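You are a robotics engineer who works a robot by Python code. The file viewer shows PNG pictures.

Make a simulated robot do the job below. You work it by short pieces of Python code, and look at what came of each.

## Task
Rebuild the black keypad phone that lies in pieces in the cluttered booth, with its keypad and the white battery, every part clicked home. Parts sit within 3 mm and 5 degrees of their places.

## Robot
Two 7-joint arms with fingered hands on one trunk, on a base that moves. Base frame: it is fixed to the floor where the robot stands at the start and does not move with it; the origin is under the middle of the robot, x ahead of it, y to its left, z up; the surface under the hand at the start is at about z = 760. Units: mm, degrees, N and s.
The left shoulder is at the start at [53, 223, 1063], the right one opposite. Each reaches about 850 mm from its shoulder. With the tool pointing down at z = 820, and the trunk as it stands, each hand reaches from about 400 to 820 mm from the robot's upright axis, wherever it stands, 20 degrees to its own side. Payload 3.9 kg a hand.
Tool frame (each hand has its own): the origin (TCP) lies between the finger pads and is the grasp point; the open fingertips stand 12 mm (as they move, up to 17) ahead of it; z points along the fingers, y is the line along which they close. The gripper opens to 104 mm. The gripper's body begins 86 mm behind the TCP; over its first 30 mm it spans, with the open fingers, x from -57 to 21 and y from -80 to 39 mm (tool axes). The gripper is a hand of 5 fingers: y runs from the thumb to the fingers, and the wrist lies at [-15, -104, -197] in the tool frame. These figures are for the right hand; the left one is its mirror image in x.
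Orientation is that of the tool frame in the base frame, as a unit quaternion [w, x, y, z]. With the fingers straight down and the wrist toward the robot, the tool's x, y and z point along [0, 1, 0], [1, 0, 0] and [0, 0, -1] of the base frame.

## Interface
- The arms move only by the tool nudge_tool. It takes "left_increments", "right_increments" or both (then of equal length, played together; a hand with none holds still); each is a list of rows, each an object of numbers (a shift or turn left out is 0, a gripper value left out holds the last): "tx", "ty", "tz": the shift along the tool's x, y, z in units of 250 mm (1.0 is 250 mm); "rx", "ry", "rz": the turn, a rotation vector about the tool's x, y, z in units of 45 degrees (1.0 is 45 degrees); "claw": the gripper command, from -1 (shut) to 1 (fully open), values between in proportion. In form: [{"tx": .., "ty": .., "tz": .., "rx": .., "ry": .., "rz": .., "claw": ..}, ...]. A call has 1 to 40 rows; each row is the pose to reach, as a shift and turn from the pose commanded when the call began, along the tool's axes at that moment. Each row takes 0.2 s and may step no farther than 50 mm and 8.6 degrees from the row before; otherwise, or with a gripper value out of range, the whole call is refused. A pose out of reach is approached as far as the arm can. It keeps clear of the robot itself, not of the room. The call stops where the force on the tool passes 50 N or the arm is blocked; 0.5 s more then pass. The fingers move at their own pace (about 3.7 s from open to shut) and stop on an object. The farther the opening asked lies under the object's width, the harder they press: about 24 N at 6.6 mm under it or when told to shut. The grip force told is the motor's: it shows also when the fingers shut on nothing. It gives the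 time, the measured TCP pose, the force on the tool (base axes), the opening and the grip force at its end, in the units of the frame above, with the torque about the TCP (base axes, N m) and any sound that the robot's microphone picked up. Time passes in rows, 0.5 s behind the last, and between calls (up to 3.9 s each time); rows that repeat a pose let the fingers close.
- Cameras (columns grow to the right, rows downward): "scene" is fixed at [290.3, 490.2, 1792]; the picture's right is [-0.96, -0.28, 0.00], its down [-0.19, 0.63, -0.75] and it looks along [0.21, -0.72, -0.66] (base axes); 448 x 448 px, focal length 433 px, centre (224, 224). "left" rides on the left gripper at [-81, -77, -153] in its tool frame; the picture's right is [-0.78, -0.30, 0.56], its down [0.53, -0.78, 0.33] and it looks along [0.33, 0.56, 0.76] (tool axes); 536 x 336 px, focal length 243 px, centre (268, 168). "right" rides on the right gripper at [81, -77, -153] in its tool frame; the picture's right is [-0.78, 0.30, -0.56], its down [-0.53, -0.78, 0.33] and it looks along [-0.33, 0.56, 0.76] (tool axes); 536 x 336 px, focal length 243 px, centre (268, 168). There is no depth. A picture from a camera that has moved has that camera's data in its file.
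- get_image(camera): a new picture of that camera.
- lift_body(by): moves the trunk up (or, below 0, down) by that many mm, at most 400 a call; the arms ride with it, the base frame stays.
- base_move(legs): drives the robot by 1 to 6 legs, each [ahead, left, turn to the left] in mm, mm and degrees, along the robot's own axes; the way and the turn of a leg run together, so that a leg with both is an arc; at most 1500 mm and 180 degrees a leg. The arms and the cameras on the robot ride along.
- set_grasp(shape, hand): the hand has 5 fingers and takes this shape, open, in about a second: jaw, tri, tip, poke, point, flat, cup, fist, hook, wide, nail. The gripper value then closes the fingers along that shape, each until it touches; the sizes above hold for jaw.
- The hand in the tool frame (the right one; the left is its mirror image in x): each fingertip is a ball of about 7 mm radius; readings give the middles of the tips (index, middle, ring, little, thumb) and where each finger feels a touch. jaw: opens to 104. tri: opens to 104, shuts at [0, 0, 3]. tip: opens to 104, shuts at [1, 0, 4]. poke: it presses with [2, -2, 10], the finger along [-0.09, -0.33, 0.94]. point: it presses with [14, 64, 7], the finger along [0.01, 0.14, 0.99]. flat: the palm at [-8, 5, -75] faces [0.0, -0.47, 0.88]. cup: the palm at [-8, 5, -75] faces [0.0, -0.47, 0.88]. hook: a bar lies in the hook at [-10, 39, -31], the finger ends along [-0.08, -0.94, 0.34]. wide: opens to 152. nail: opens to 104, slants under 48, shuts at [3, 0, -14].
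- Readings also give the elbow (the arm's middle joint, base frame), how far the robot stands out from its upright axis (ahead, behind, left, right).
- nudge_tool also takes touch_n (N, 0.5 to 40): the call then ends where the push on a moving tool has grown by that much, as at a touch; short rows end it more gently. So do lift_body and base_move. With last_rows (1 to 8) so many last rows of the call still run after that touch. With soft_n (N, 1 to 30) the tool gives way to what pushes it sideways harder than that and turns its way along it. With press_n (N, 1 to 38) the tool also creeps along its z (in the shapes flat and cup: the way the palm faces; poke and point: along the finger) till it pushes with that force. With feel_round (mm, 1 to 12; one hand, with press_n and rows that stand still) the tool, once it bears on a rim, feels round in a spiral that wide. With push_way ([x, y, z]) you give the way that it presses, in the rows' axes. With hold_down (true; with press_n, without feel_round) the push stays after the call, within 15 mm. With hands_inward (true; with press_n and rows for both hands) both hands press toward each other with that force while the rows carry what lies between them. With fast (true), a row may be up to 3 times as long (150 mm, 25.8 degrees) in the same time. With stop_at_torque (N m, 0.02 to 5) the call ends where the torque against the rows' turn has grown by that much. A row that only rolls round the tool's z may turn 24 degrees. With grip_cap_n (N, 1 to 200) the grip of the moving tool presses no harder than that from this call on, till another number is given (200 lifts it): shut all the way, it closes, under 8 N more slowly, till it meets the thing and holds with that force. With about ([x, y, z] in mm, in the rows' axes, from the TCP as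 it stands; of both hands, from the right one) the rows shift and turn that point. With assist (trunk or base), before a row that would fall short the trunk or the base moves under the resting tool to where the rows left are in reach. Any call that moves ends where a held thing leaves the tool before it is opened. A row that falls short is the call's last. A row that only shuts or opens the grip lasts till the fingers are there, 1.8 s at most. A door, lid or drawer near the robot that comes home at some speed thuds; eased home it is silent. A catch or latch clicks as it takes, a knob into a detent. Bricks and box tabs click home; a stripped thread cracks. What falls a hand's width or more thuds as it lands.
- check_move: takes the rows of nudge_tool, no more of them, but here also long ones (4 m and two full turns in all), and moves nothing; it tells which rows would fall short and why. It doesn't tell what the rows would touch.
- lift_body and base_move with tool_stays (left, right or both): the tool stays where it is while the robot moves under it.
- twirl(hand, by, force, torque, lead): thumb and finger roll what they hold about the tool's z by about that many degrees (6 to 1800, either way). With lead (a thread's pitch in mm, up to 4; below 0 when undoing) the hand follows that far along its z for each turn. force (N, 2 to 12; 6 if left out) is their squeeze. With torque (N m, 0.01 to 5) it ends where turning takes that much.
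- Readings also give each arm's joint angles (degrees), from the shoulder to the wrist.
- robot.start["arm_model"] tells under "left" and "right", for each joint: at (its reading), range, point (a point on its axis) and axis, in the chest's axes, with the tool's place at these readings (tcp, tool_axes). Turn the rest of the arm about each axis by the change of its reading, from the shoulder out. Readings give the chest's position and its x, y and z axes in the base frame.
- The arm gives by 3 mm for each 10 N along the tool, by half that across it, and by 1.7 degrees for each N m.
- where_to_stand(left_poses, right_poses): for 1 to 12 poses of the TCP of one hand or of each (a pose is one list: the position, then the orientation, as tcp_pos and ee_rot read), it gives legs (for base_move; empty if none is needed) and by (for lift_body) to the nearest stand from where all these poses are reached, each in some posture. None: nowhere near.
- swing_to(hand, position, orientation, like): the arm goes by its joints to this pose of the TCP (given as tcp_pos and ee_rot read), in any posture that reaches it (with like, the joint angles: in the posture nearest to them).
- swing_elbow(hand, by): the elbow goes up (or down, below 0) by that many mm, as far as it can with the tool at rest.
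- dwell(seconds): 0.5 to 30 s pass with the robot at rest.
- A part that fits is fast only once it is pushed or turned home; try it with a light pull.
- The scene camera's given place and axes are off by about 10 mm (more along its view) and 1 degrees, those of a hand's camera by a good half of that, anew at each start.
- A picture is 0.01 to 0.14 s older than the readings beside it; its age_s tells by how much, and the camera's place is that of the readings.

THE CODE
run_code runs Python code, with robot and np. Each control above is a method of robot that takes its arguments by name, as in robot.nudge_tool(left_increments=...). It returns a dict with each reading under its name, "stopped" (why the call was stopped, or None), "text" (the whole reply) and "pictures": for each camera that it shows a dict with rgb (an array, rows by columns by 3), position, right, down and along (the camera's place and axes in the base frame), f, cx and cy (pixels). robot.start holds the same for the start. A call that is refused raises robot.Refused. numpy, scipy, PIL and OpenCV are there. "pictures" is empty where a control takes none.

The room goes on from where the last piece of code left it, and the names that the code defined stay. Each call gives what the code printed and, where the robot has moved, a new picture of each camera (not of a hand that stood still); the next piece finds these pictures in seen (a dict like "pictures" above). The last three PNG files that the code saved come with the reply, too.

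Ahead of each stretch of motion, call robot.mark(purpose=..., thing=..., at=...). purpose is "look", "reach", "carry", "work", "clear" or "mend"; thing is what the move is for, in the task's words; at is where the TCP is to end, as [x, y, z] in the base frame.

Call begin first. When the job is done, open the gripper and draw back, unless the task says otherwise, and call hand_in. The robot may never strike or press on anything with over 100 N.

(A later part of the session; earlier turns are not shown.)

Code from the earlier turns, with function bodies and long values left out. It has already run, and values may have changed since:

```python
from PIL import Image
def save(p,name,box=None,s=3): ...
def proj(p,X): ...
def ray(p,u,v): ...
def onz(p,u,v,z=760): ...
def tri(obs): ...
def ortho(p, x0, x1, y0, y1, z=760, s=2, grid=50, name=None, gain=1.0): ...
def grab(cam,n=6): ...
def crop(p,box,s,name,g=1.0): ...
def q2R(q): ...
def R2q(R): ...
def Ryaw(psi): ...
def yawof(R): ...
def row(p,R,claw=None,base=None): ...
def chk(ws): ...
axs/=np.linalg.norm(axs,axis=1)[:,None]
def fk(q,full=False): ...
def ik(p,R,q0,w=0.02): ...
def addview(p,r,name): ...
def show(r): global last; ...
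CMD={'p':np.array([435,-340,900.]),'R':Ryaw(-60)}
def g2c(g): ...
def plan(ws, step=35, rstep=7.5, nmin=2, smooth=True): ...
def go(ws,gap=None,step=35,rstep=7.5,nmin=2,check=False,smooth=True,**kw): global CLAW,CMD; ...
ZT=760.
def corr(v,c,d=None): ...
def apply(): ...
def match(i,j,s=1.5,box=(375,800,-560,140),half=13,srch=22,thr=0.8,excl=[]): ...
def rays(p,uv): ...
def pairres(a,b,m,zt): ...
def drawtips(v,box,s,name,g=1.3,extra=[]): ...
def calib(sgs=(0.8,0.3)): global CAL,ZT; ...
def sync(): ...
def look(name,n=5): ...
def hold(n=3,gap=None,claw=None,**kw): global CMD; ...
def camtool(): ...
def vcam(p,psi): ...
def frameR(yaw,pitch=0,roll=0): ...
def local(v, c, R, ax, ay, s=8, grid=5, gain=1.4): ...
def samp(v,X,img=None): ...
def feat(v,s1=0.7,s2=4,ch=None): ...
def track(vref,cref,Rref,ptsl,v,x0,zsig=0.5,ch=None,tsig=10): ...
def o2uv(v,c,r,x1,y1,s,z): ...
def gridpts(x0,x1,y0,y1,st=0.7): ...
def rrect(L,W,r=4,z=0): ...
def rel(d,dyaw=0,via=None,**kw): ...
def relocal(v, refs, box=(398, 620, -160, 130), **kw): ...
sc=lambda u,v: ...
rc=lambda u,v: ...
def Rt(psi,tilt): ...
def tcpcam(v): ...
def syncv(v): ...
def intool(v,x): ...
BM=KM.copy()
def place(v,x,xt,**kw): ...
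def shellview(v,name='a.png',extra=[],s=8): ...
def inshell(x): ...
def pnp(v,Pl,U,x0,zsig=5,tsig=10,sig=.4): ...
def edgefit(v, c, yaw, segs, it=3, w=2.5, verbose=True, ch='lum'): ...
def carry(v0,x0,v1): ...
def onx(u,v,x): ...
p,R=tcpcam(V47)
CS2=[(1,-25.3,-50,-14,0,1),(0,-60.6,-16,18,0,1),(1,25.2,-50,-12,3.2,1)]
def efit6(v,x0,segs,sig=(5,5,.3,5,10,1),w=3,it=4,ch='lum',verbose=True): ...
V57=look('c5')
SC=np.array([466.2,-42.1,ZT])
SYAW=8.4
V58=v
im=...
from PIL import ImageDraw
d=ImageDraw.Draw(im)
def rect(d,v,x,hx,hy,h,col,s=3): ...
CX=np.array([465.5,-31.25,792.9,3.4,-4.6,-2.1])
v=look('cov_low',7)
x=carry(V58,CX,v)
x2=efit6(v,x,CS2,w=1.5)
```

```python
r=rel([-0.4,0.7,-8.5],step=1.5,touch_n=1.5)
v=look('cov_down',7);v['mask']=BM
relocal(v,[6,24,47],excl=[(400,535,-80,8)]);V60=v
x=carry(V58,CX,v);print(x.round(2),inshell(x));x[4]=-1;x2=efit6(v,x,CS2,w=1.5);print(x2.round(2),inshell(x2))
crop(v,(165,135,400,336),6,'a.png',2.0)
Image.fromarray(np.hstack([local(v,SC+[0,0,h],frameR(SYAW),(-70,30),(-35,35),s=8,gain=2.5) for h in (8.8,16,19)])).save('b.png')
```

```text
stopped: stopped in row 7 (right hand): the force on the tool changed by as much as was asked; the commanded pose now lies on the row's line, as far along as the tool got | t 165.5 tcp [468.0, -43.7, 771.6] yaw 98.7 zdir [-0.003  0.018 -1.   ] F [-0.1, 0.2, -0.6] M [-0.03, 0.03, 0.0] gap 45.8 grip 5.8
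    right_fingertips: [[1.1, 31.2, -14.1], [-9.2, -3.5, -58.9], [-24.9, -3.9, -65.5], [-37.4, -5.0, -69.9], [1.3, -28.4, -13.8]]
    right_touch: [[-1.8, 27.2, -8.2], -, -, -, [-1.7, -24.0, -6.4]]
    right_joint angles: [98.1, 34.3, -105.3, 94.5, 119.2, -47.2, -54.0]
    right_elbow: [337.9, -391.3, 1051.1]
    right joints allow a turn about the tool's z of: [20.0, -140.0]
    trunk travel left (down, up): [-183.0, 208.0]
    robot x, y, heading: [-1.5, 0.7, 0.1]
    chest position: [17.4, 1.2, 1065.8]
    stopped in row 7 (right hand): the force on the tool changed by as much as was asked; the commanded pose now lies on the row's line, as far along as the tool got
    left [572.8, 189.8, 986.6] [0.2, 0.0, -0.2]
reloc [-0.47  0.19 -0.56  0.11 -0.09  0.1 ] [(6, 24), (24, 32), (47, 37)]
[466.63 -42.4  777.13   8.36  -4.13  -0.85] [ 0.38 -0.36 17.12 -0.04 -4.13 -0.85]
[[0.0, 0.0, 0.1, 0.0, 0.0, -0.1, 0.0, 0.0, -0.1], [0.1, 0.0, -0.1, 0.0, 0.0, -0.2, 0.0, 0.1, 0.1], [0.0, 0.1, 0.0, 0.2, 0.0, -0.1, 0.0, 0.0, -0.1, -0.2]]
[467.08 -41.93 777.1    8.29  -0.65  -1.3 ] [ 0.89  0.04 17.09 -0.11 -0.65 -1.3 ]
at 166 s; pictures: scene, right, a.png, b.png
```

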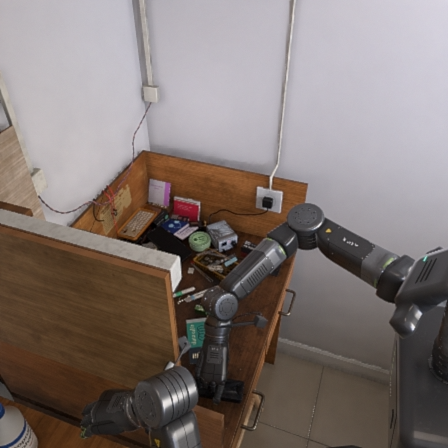

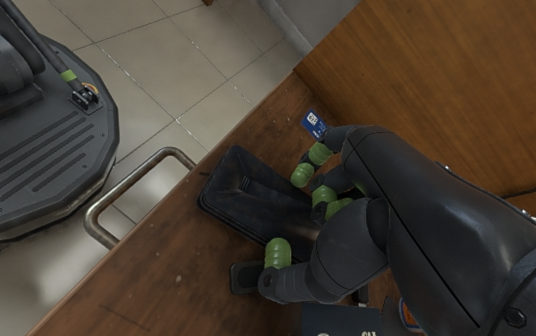

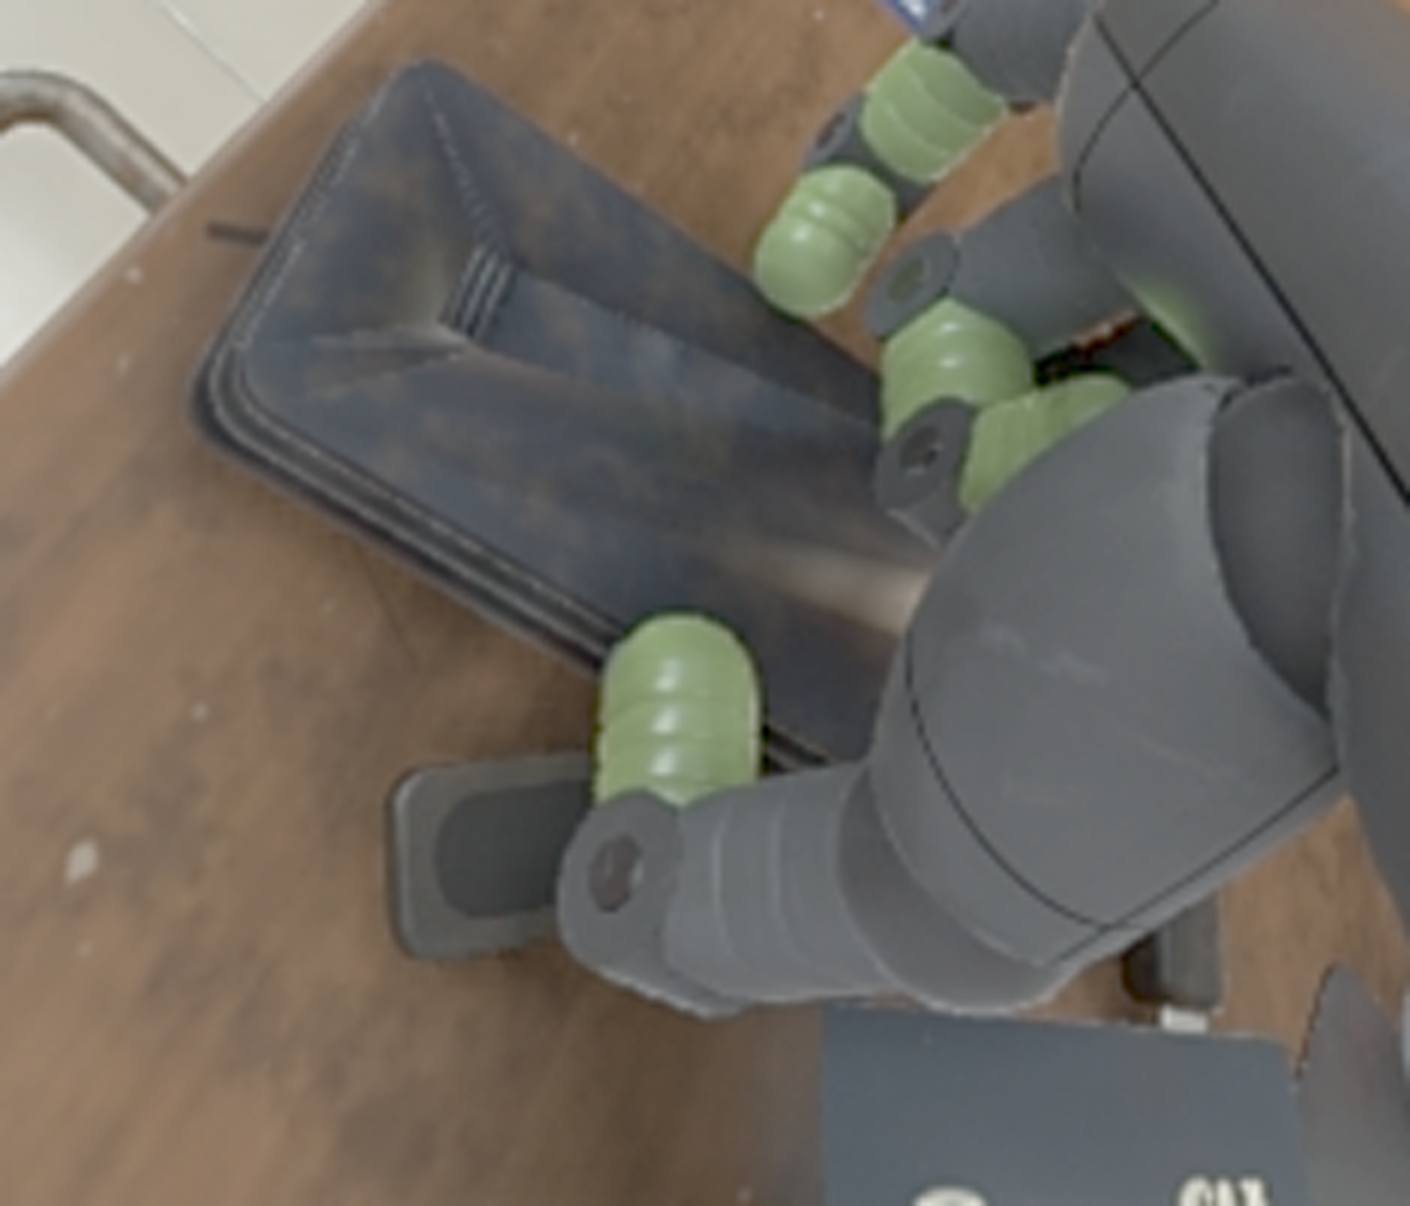

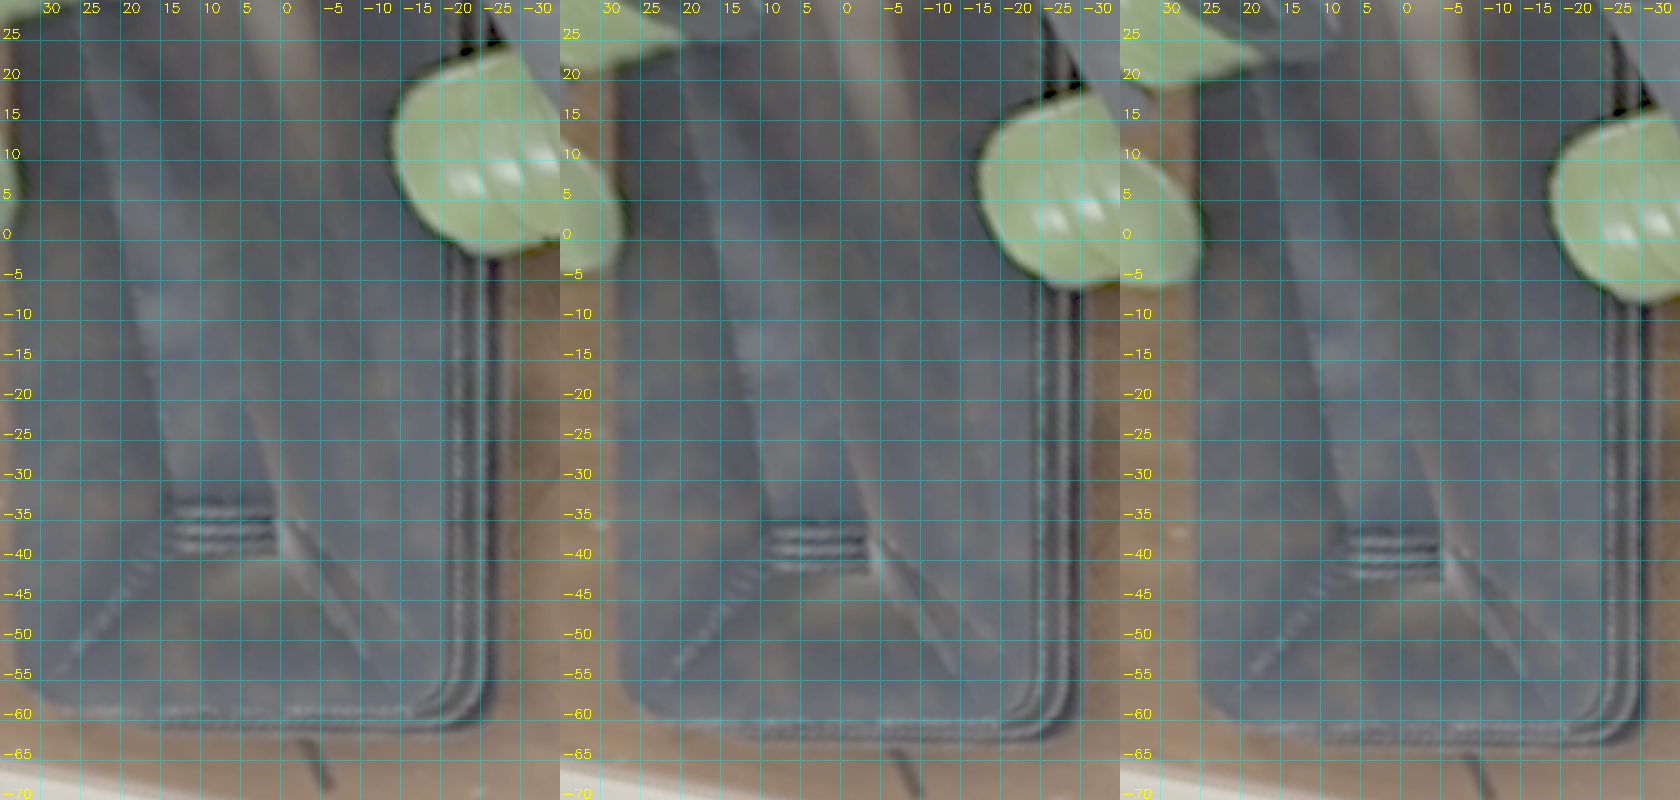

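```python
print(CMD['p'],tcpcam(V60)[0])
r=rel([-0.7,-0.1,-0.8],nmin=2,touch_n=2)
r=hold(1,gap=51)
v=look('cov_rel',7);v['mask']=BM
relocal(v,[6,24,47],excl=[(400,535,-80,8)]);V61=v
x2=efit6(v,np.r_[466.5,-42,776.6,8.4,0,0],CS2,w=1.5,sig=(5,5,.7,5,1,1));print(x2.round(2),inshell(x2),tcpcam(v)[0])
crop(v,(165,135,400,336),6,'a.png',2.0)
Image.fromarray(np.hstack([local(v,SC+[0,0,h],frameR(SYAW),(-70,30),(-35,35),s=8,gain=2.5) for h in (8.8,16,19)])).save('b.png')
```

```text
[468.  -43.7 771.6] [466.76898071 -43.5307081  771.45258172]
stopped: None | t 166.3 tcp [467.8, -43.6, 771.2] yaw 98.7 zdir [-0.003  0.018 -1.   ] F [-0.6, -0.9, 2.8] M [-0.02, 0.0, -0.02] gap 44.9 grip 6.6
    right_fingertips: [[0.3, 30.3, -14.2], [-9.2, -3.5, -58.9], [-24.9, -3.9, -65.5], [-37.4, -5.0, -69.9], [-0.4, -30.4, -13.9]]
    right_touch: [[-3.0, 25.7, -7.3], -, -, -, [-1.6, -25.8, -7.1]]
    right_joint angles: [98.1, 34.3, -105.3, 94.5, 119.1, -47.1, -54.1]
    right_elbow: [336.7, -392.9, 1052.2]
    right joints allow a turn about the tool's z of: [20.0, -140.0]
    trunk travel left (down, up): [-183.0, 208.0]
    robot x, y, heading: [-1.5, 0.7, 0.1]
    chest position: [17.2, 1.2, 1065.8]
    heard: snap
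    left [572.7, 189.9, 986.8] [-0.3, 0.0, -0.1]
stopped: None | t 167.6 tcp [466.7, -43.7, 769.5] yaw 98.7 zdir [-0.003  0.018 -1.   ] F [-0.1, -0.3, -0.4] M [0.02, -0.01, 0.01] gap 50.5 grip 0.1
    right_mean force: [-0.33, 0.2, 0.43]
    right_fingertips: [[0.1, 32.8, -12.5], [-9.4, -3.3, -50.0], [-24.9, -6.1, -61.4], [-37.5, -7.4, -66.3], [0.0, -32.3, -13.4]]
    right_joint angles: [98.0, 34.3, -105.3, 94.6, 119.0, -47.0, -54.1]
    right_elbow: [336.7, -392.9, 1052.2]
    right joints allow a turn about the tool's z of: [20.0, -140.0]
    trunk travel left (down, up): [-183.0, 208.0]
    robot x, y, heading: [-1.5, 0.7, 0.1]
    chest position: [17.4, 1.2, 1065.8]
    left [572.8, 189.8, 986.8] [-0.4, 0.0, -0.5]
reloc [-0.   -0.59  0.39  0.06 -0.1  -0.  ] [(6, 26), (24, 33), (47, 36)]
[[-0.9, -0.8, -0.3, -1.2, 0.0, 0.1, 0.2, 0.2, 0.3], [-0.2, 0.0, -0.1, 0.0, 0.1, 0.2, 0.2, 0.0, -0.9], [-0.1, -0.1, 0.0, 0.0, 0.0, 0.0, 0.1, 0.2, 0.2, 0.2]]
[467.66 -43.87 776.92   9.5    0.23   0.63] [ 1.18 -1.97 16.91  1.1   0.23  0.63] [466.42778402 -43.7211273  770.19848689]
at 168 s; pictures: scene, right, a.png, b.png
```

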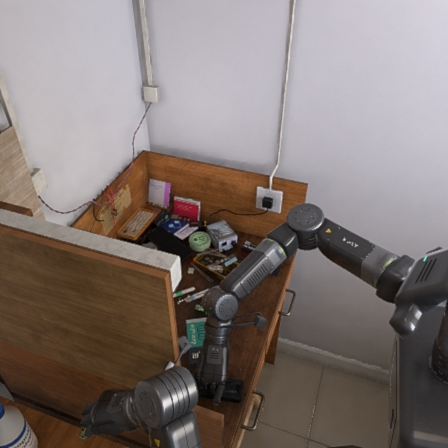

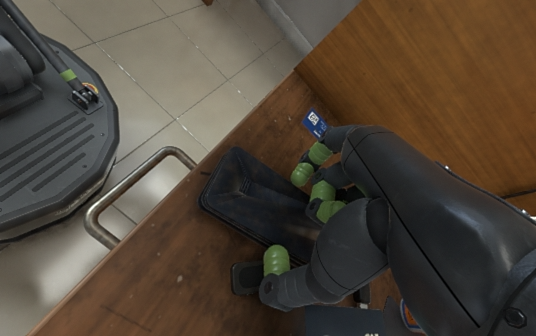

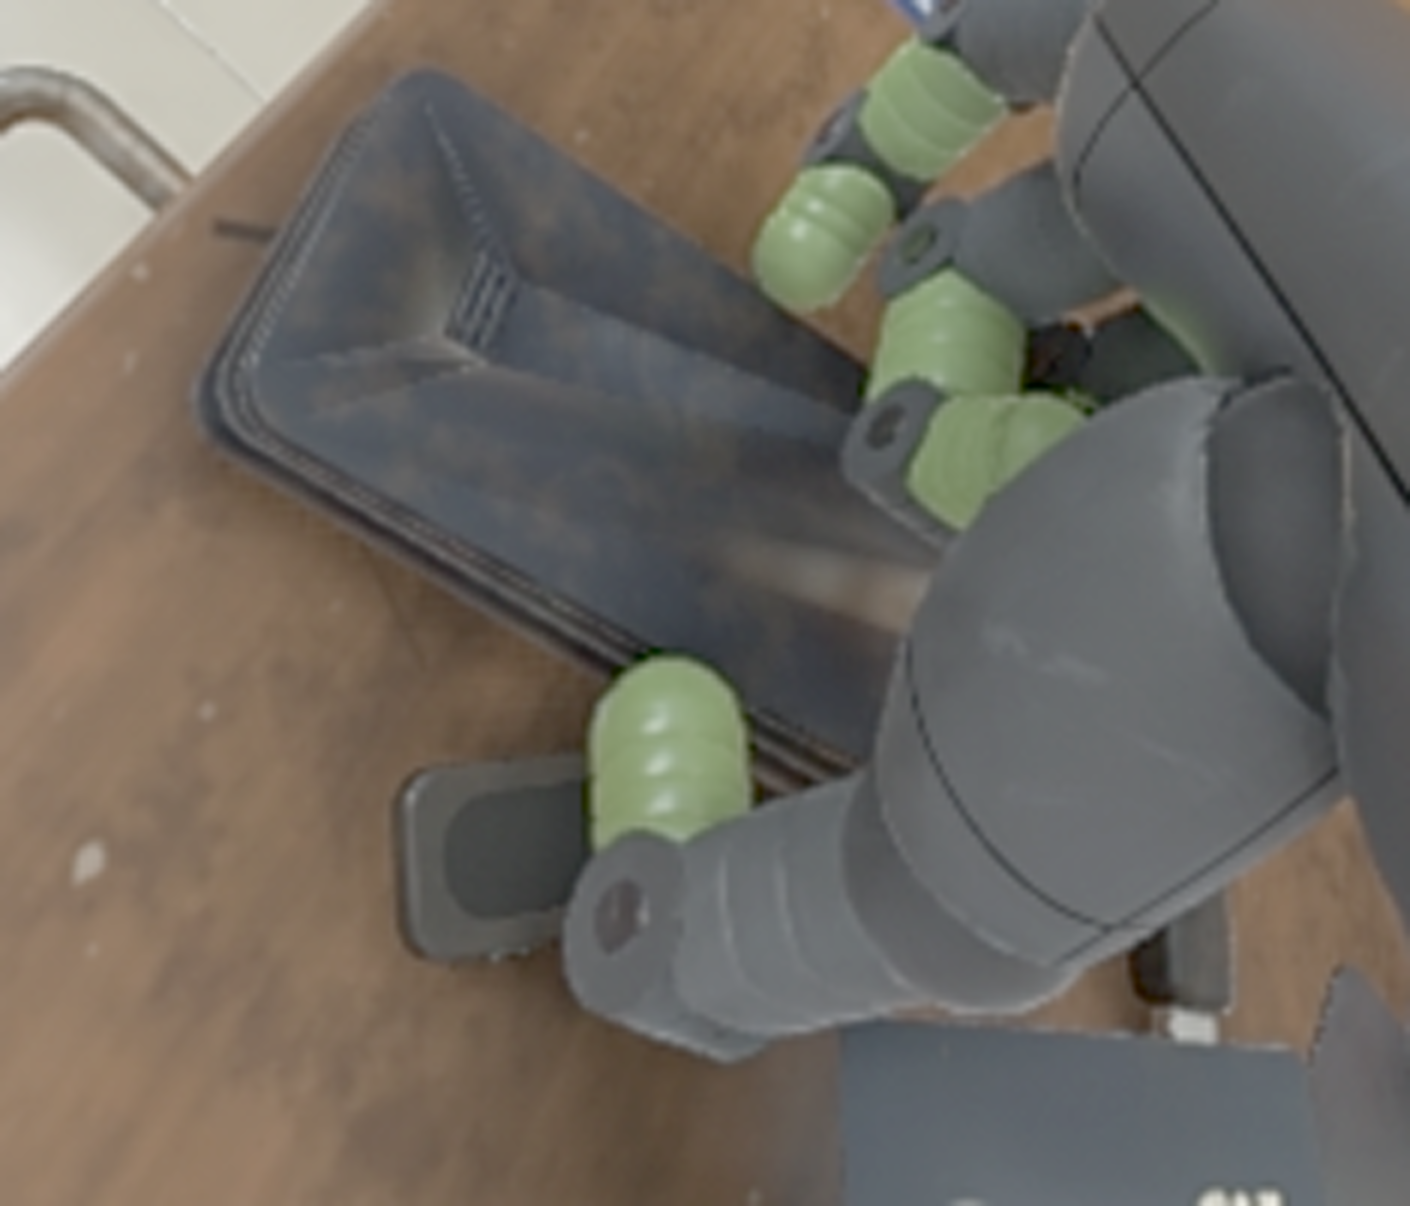

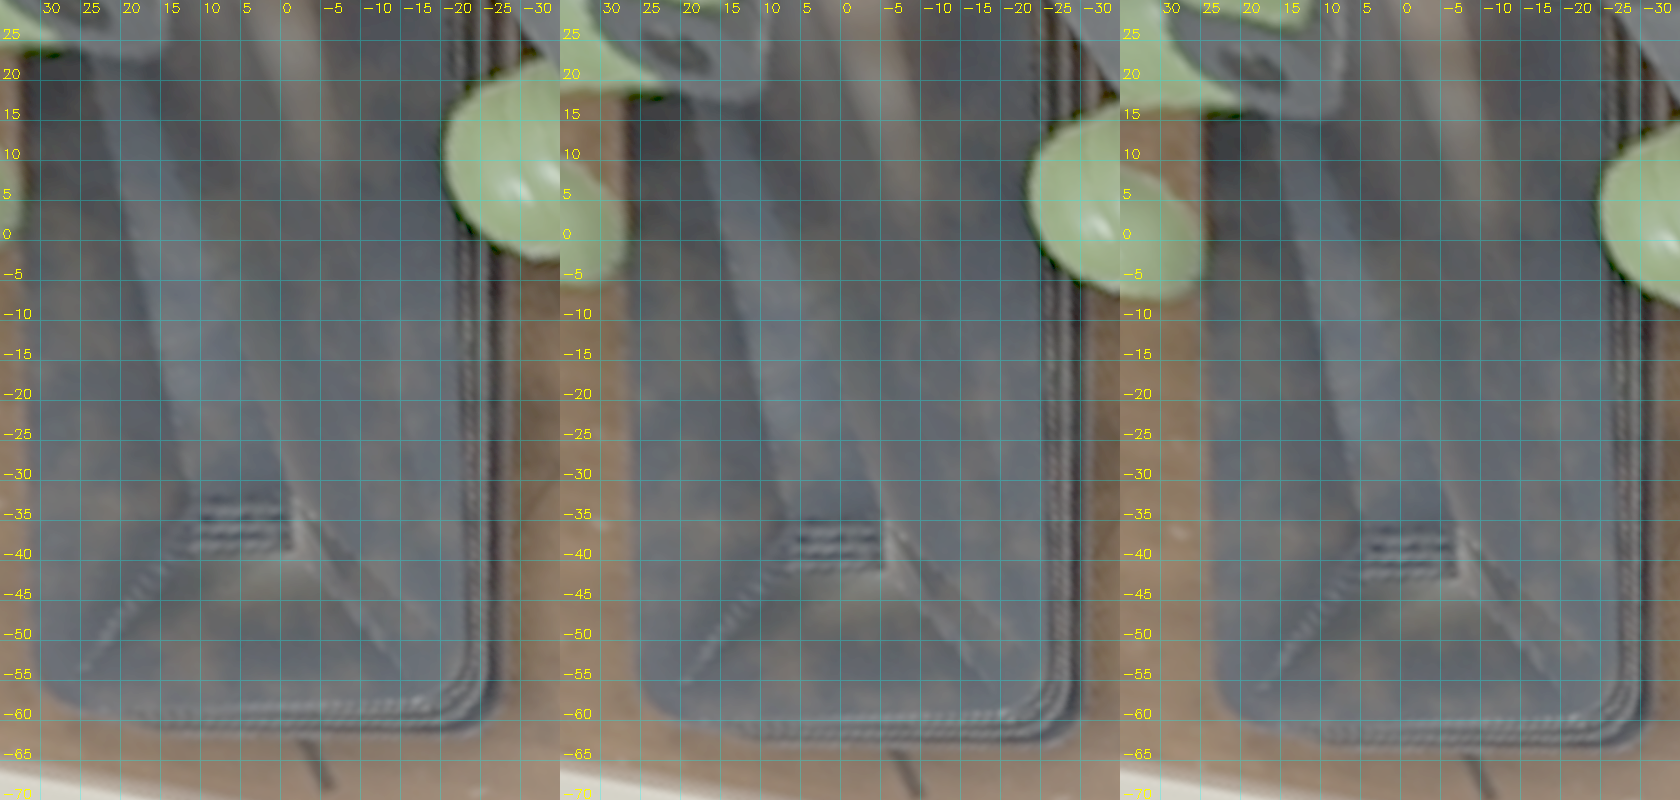

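```python
import matplotlib
matplotlib.use('Agg')
import matplotlib.pyplot as plt
fig,axs=plt.subplots(2,3,figsize=(16,9))
R=frameR(SYAW)
def prof(v,ax,a0,a1,ds,h):
    img=np.array(v['rgb']).astype(np.float32).mean(2);o=0;ts=np.arange(a0,a1,.5)
    for t in ts:
        P=np.zeros((len(ds),3));P[:,ax]=ds;P[:,1-ax]=t;P[:,2]=h
        o=o+samp(v,SC+P@R.T,img)
    return o/len(ts)
for a,(ax,a0,a1,ds) in zip(axs.flat,[(1,-50,-40,np.arange(-33,-19,.1)),(1,-22,-10,np.arange(-33,-19,.1)),(1,21,27,np.arange(-33,-19,.1)),(0,-18,-10,np.arange(-67,-54,.1)),(0,6,14,np.arange(-67,-54,.1)),(1,-45,-15,np.arange(20,33,.1))]):
    for v,n in((V58,'58'),(V60,'60'),(V61,'61')):
        a.plot(ds,prof(v,ax,a0,a1,ds,16),label=n)
    a.set_title(str((ax,a0,a1)));a.grid();a.legend()
plt.tight_layout();plt.savefig('a.png',dpi=90)
Image.fromarray(np.hstack([local(v,SC+[0,0,16],R,(-68,-25),(-33,0),s=16,gain=3,grid=100) for v in (V58,V60,V61)])).save('b.png')
for v in(V58,V60,V61):print((R.T@(v['position']-SC)).round(1))
```

```text
Traceback (most recent call last):
  File "code91", line 1, in <module>
    import matplotlib
ModuleNotFoundError: No module named 'matplotlib'
at 168 s; pictures: none, as the robot has not moved
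```

```python
R=frameR(SYAW)
def prof(v,ax,a0,a1,ds,h):
    img=np.array(v['rgb']).astype(np.float32).mean(2);o=0;ts=np.arange(a0,a1,.5)
    for t in ts:
        P=np.zeros((len(ds),3));P[:,ax]=ds;P[:,1-ax]=t;P[:,2]=h
        o=o+samp(v,SC+P@R.T,img)
    return o/len(ts)
def plots(vs,specs,h=16):
    im=Image.new('RGB',(1590,800),'white');d=ImageDraw.Draw(im)
    for k,(ax,a0,a1,ds) in enumerate(specs):
        ox=20+(k%3)*525;oy=380+(k//3)*400;sx=490/(ds[-1]-ds[0])
        for t in range(int(ds[0]),int(ds[-1])+1):
            d.line([(ox+(t-ds[0])*sx,oy),(ox+(t-ds[0])*sx,oy-360)],fill=(220,220,220));d.text((ox+(t-ds[0])*sx-8,oy+3),str(t),fill='black')
        d.text((ox,oy-372),str((ax,a0,a1)),fill='black')
        for v,c in zip(vs,('black','blue','red','green')):
            p=prof(v,ax,a0,a1,ds,h);d.line([(ox+(t-ds[0])*sx,oy-4*q) for t,q in zip(ds,p)],fill=c,width=2)
    im.save('a.png')
SP=[(1,-50,-40,np.arange(-33,-19,.1)),(1,-22,-10,np.arange(-33,-19,.1)),(1,21,27,np.arange(-33,-19,.1)),(0,-18,-10,np.arange(-67,-54,.1)),(0,6,14,np.arange(-67,-54,.1)),(1,-45,-15,np.arange(20,33,.1))]
plots((V58,V60,V61),SP)
Image.fromarray(np.hstack([local(v,SC+[0,0,16],R,(-68,-25),(-33,0),s=16,gain=3,grid=100) for v in (V58,V60,V61)])).save('b.png')
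for v in(V58,V60,V61):print((R.T@(v['position']-SC)).round(1))
```

```text
[-96.1 -61.7 177.2]
[-88.6 -84.3 160.3]
[-89.1 -84.2 159.2]
at 168 s; pictures: a.png, b.png
```

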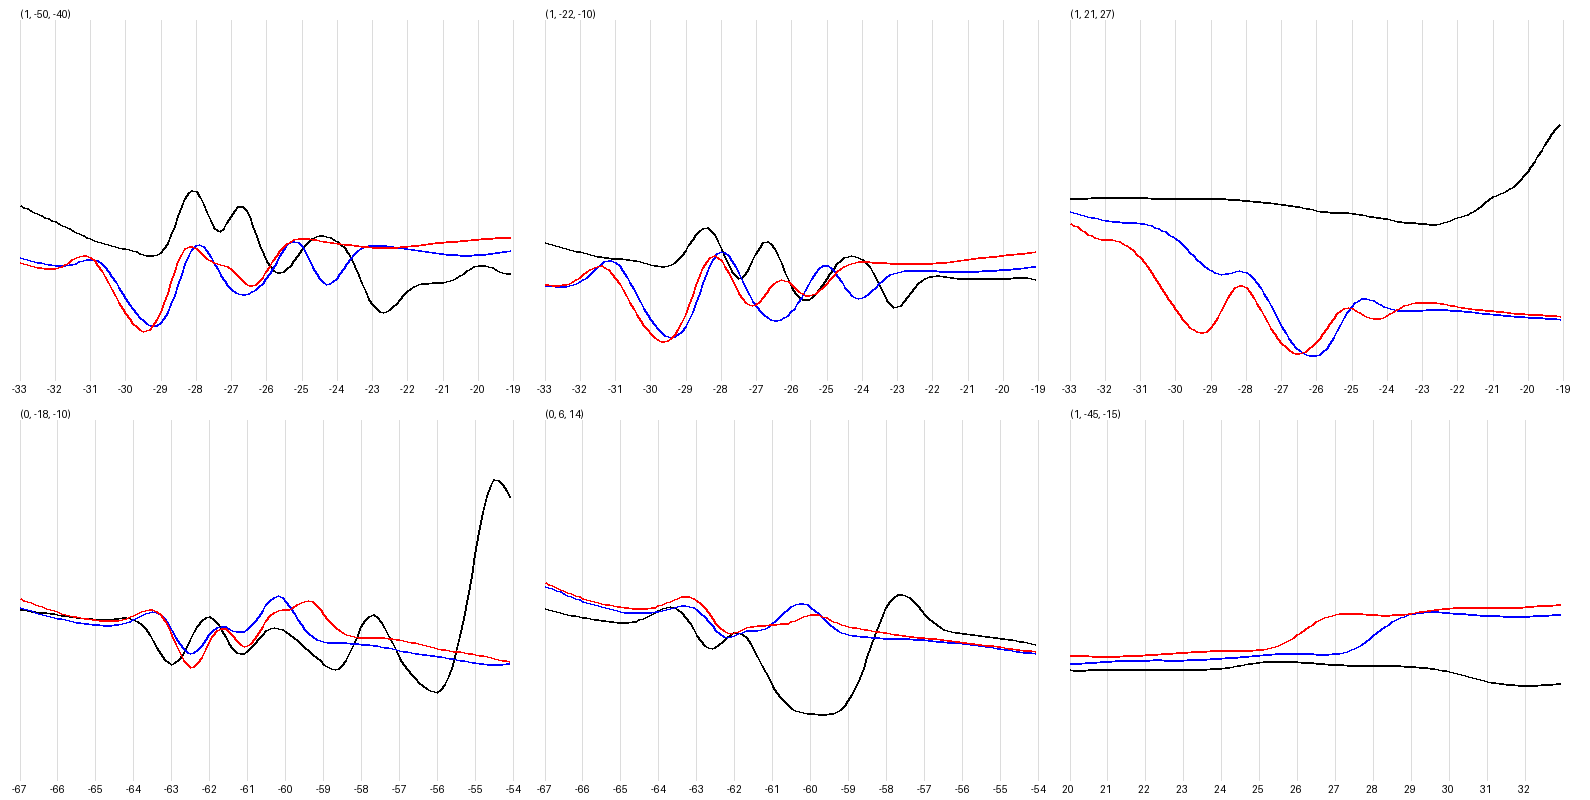

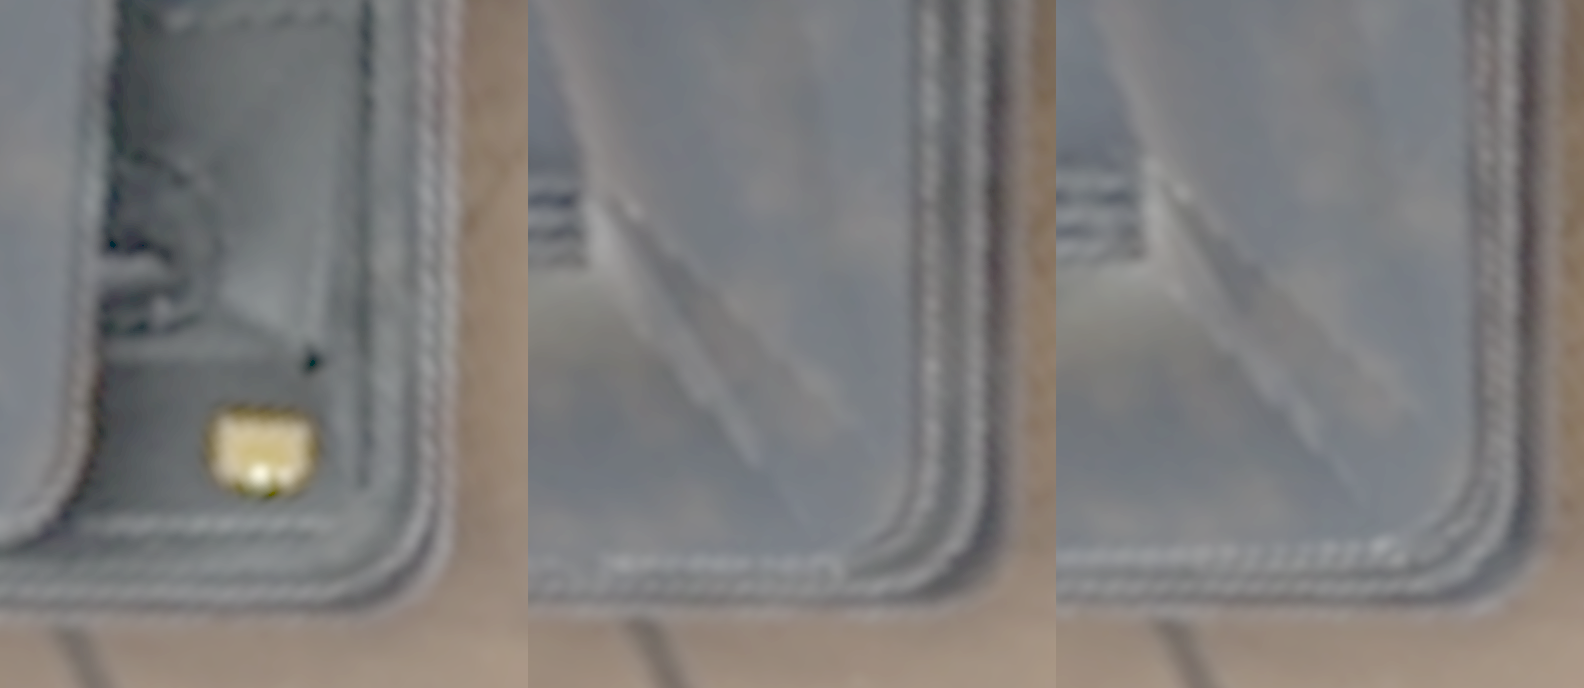

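```python
robot.mark(purpose="work",thing="back cover",at=[466,-42,772])
syncv(V61)
r=go([(CMD['p']+[0,0.3,4],CMD['R']),(np.array([467.5,-42.3,777.5]),Rt(98.5,0.8))],step=4,nmin=2)
r=hold(1,gap=12)
v=look('cov_prepress',7);v['mask']=BM
relocal(v,[6,24,47],excl=[(400,535,-80,8)]);V62=v
plots((V60,V61,V62),SP)
crop(v,(165,135,400,336),6,'b.png',2.0)
```

```text
stopped: None | t 168.7 tcp [468.4, -43.3, 778.1] yaw 98.6 zdir [-0.001  0.012 -1.   ] F [-0.4, -0.1, -0.6] M [0.02, 0.01, 0.01] gap 50.5 grip 0.1
    right_fingertips: [[0.1, 32.8, -12.5], [-9.3, -4.0, -47.2], [-25.4, -7.5, -56.2], [-37.1, -7.9, -62.1], [-0.8, -33.5, -13.0]]
    right_joint angles: [99.0, 34.2, -105.1, 94.8, 118.9, -47.7, -53.0]
    right_elbow: [339.3, -390.1, 1053.8]
    right joints allow a turn about the tool's z of: [20.0, -140.0]
    trunk travel left (down, up): [-183.0, 208.0]
    robot x, y, heading: [-1.5, 0.7, 0.1]
    chest position: [17.4, 1.2, 1065.8]
    left [572.8, 189.8, 986.7] [0.0, -0.3, 0.0]
stopped: None | t 170.8 tcp [467.8, -42.5, 777.4] yaw 98.6 zdir [-0.003  0.012 -1.   ] F [0.0, -0.7, 0.0] M [0.0, -0.01, 0.04] gap 13.2 grip 0.0
    right_mean force: [-0.05, -0.02, 0.03]
    right_fingertips: [[2.4, 13.3, -13.9], [-7.7, -3.9, -46.6], [-24.5, -6.3, -54.6], [-36.1, -7.8, -61.5], [1.9, -13.8, -15.7]]
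    right_joint angles: [98.9, 34.1, -105.1, 94.8, 118.8, -47.7, -52.9]
    right_elbow: [335.9, -390.8, 1054.3]
    right joints allow a turn about the tool's z of: [20.0, -140.0]
    trunk travel left (down, up): [-183.0, 208.0]
    robot x, y, heading: [-1.5, 0.7, 0.1]
    chest position: [17.4, 1.2, 1065.8]
    left [572.8, 189.8, 986.7] [0.3, 0.3, 0.2]
reloc [-0.9  -0.37 -0.4   0.14 -0.11  0.15] [(6, 28), (24, 33), (47, 39)]
at 171 s; pictures: scene, right, a.png, b.png
```

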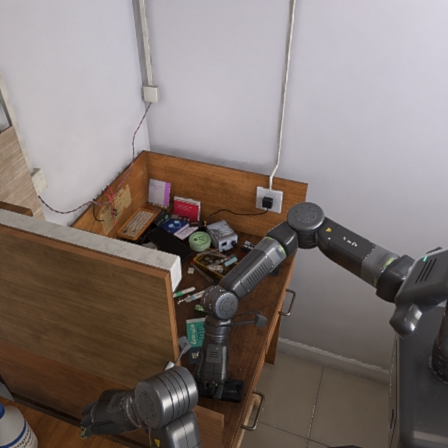

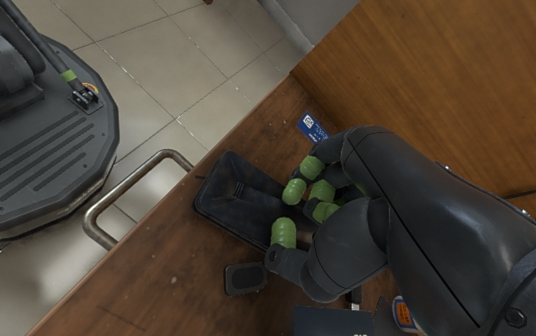

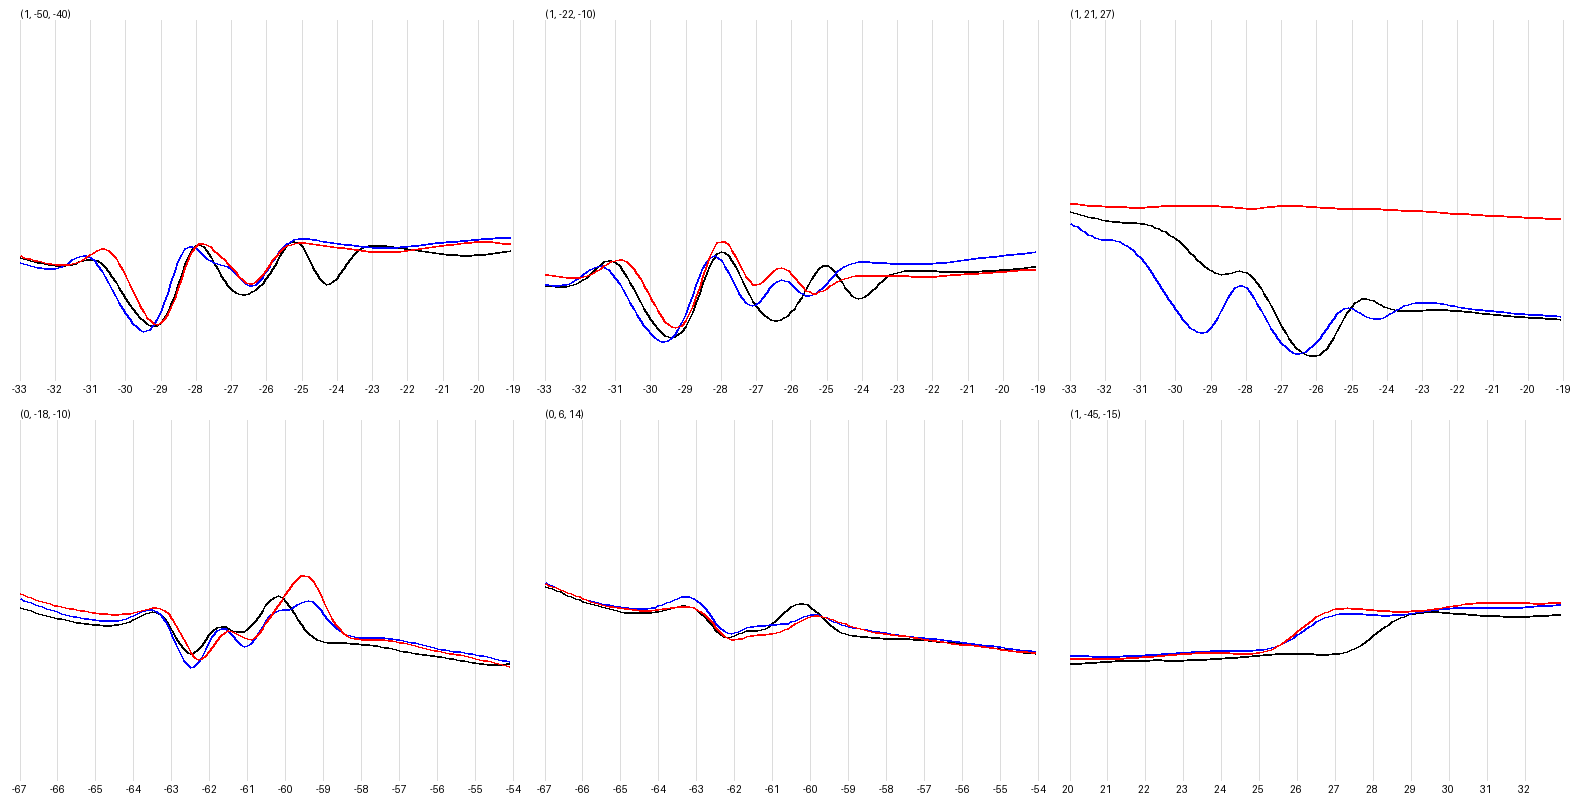

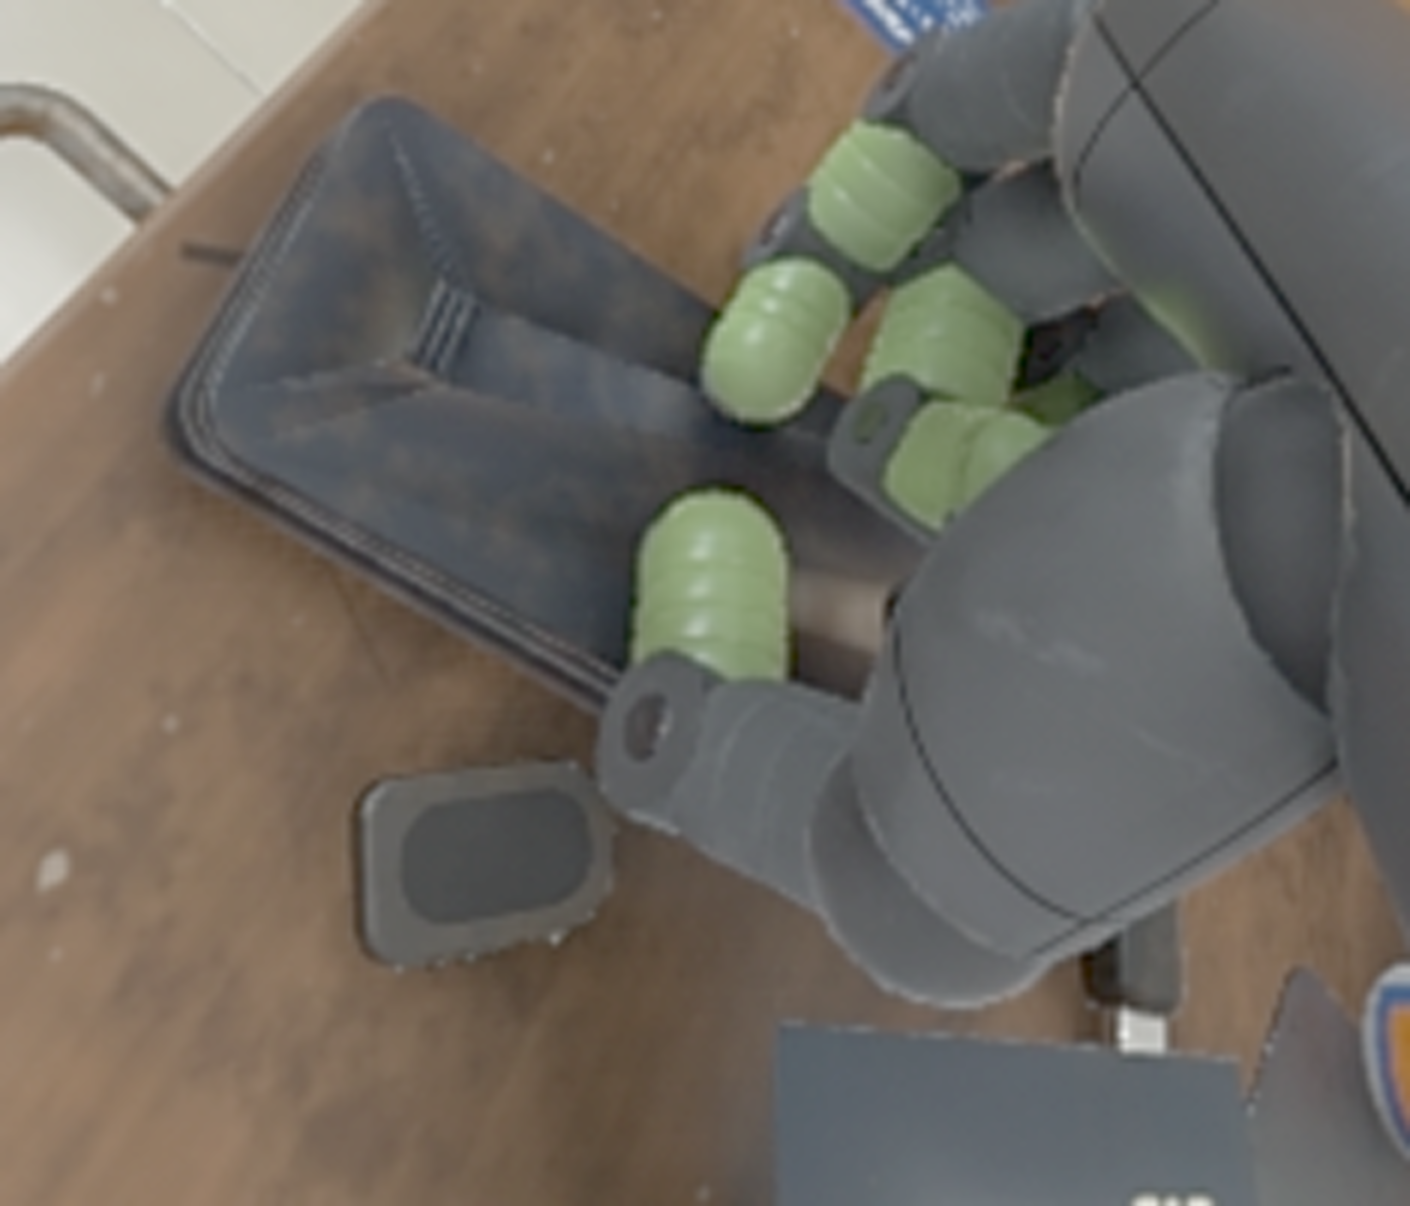

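```python
r=rel([0,0,-5],nmin=8,press_n=18)
v=look('cov_press',7);v['mask']=BM
relocal(v,[6,24,47],excl=[(400,535,-80,8)]);V63=v
print(tcpcam(v)[0])
plots((V60,V62,V63),SP)
crop(v,(165,135,400,336),6,'b.png',2.0)
Image.fromarray(np.hstack([local(v,SC+[0,0,16],R,(-70,10),(-35,32),s=8,gain=3,grid=100) for v in (V60,V62,V63)])).save('c.png')
```

```text
stopped: None | t 172.9 tcp [468.6, -38.8, 769.2] yaw 98.6 zdir [ 0.001  0.018 -1.   ] F [-1.8, 2.5, 17.9] M [0.1, 0.07, 0.02] gap 11.7 grip 1.4
    right_fingertips: [[4.4, 10.1, -16.4], [-7.1, -4.1, -54.7], [-25.4, -6.5, -61.8], [-36.7, -7.2, -66.8], [2.1, -10.1, -18.1]]
    right_touch: [[6.6, 14.0, -10.2], -, -, -, [1.2, -10.8, -9.9]]
    right_joint angles: [97.2, 33.7, -104.6, 93.8, 118.5, -47.1, -53.8]
    right_elbow: [338.1, -387.7, 1046.3]
    right joints allow a turn about the tool's z of: [20.0, -140.0]
    trunk travel left (down, up): [-183.0, 208.0]
    robot x, y, heading: [-1.5, 0.7, 0.1]
    chest position: [14.7, 0.5, 1064.4]
    left [573.6, 190.3, 986.3] [-0.3, -0.6, 0.7]
reloc [-0.38  0.25  0.02  0.02 -0.1  -0.05] [(6, 23), (24, 29), (47, 32)]
[467.16018823 -38.88850019 769.29517177]
at 173 s; pictures: scene, right, a.png, b.png, c.png
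```

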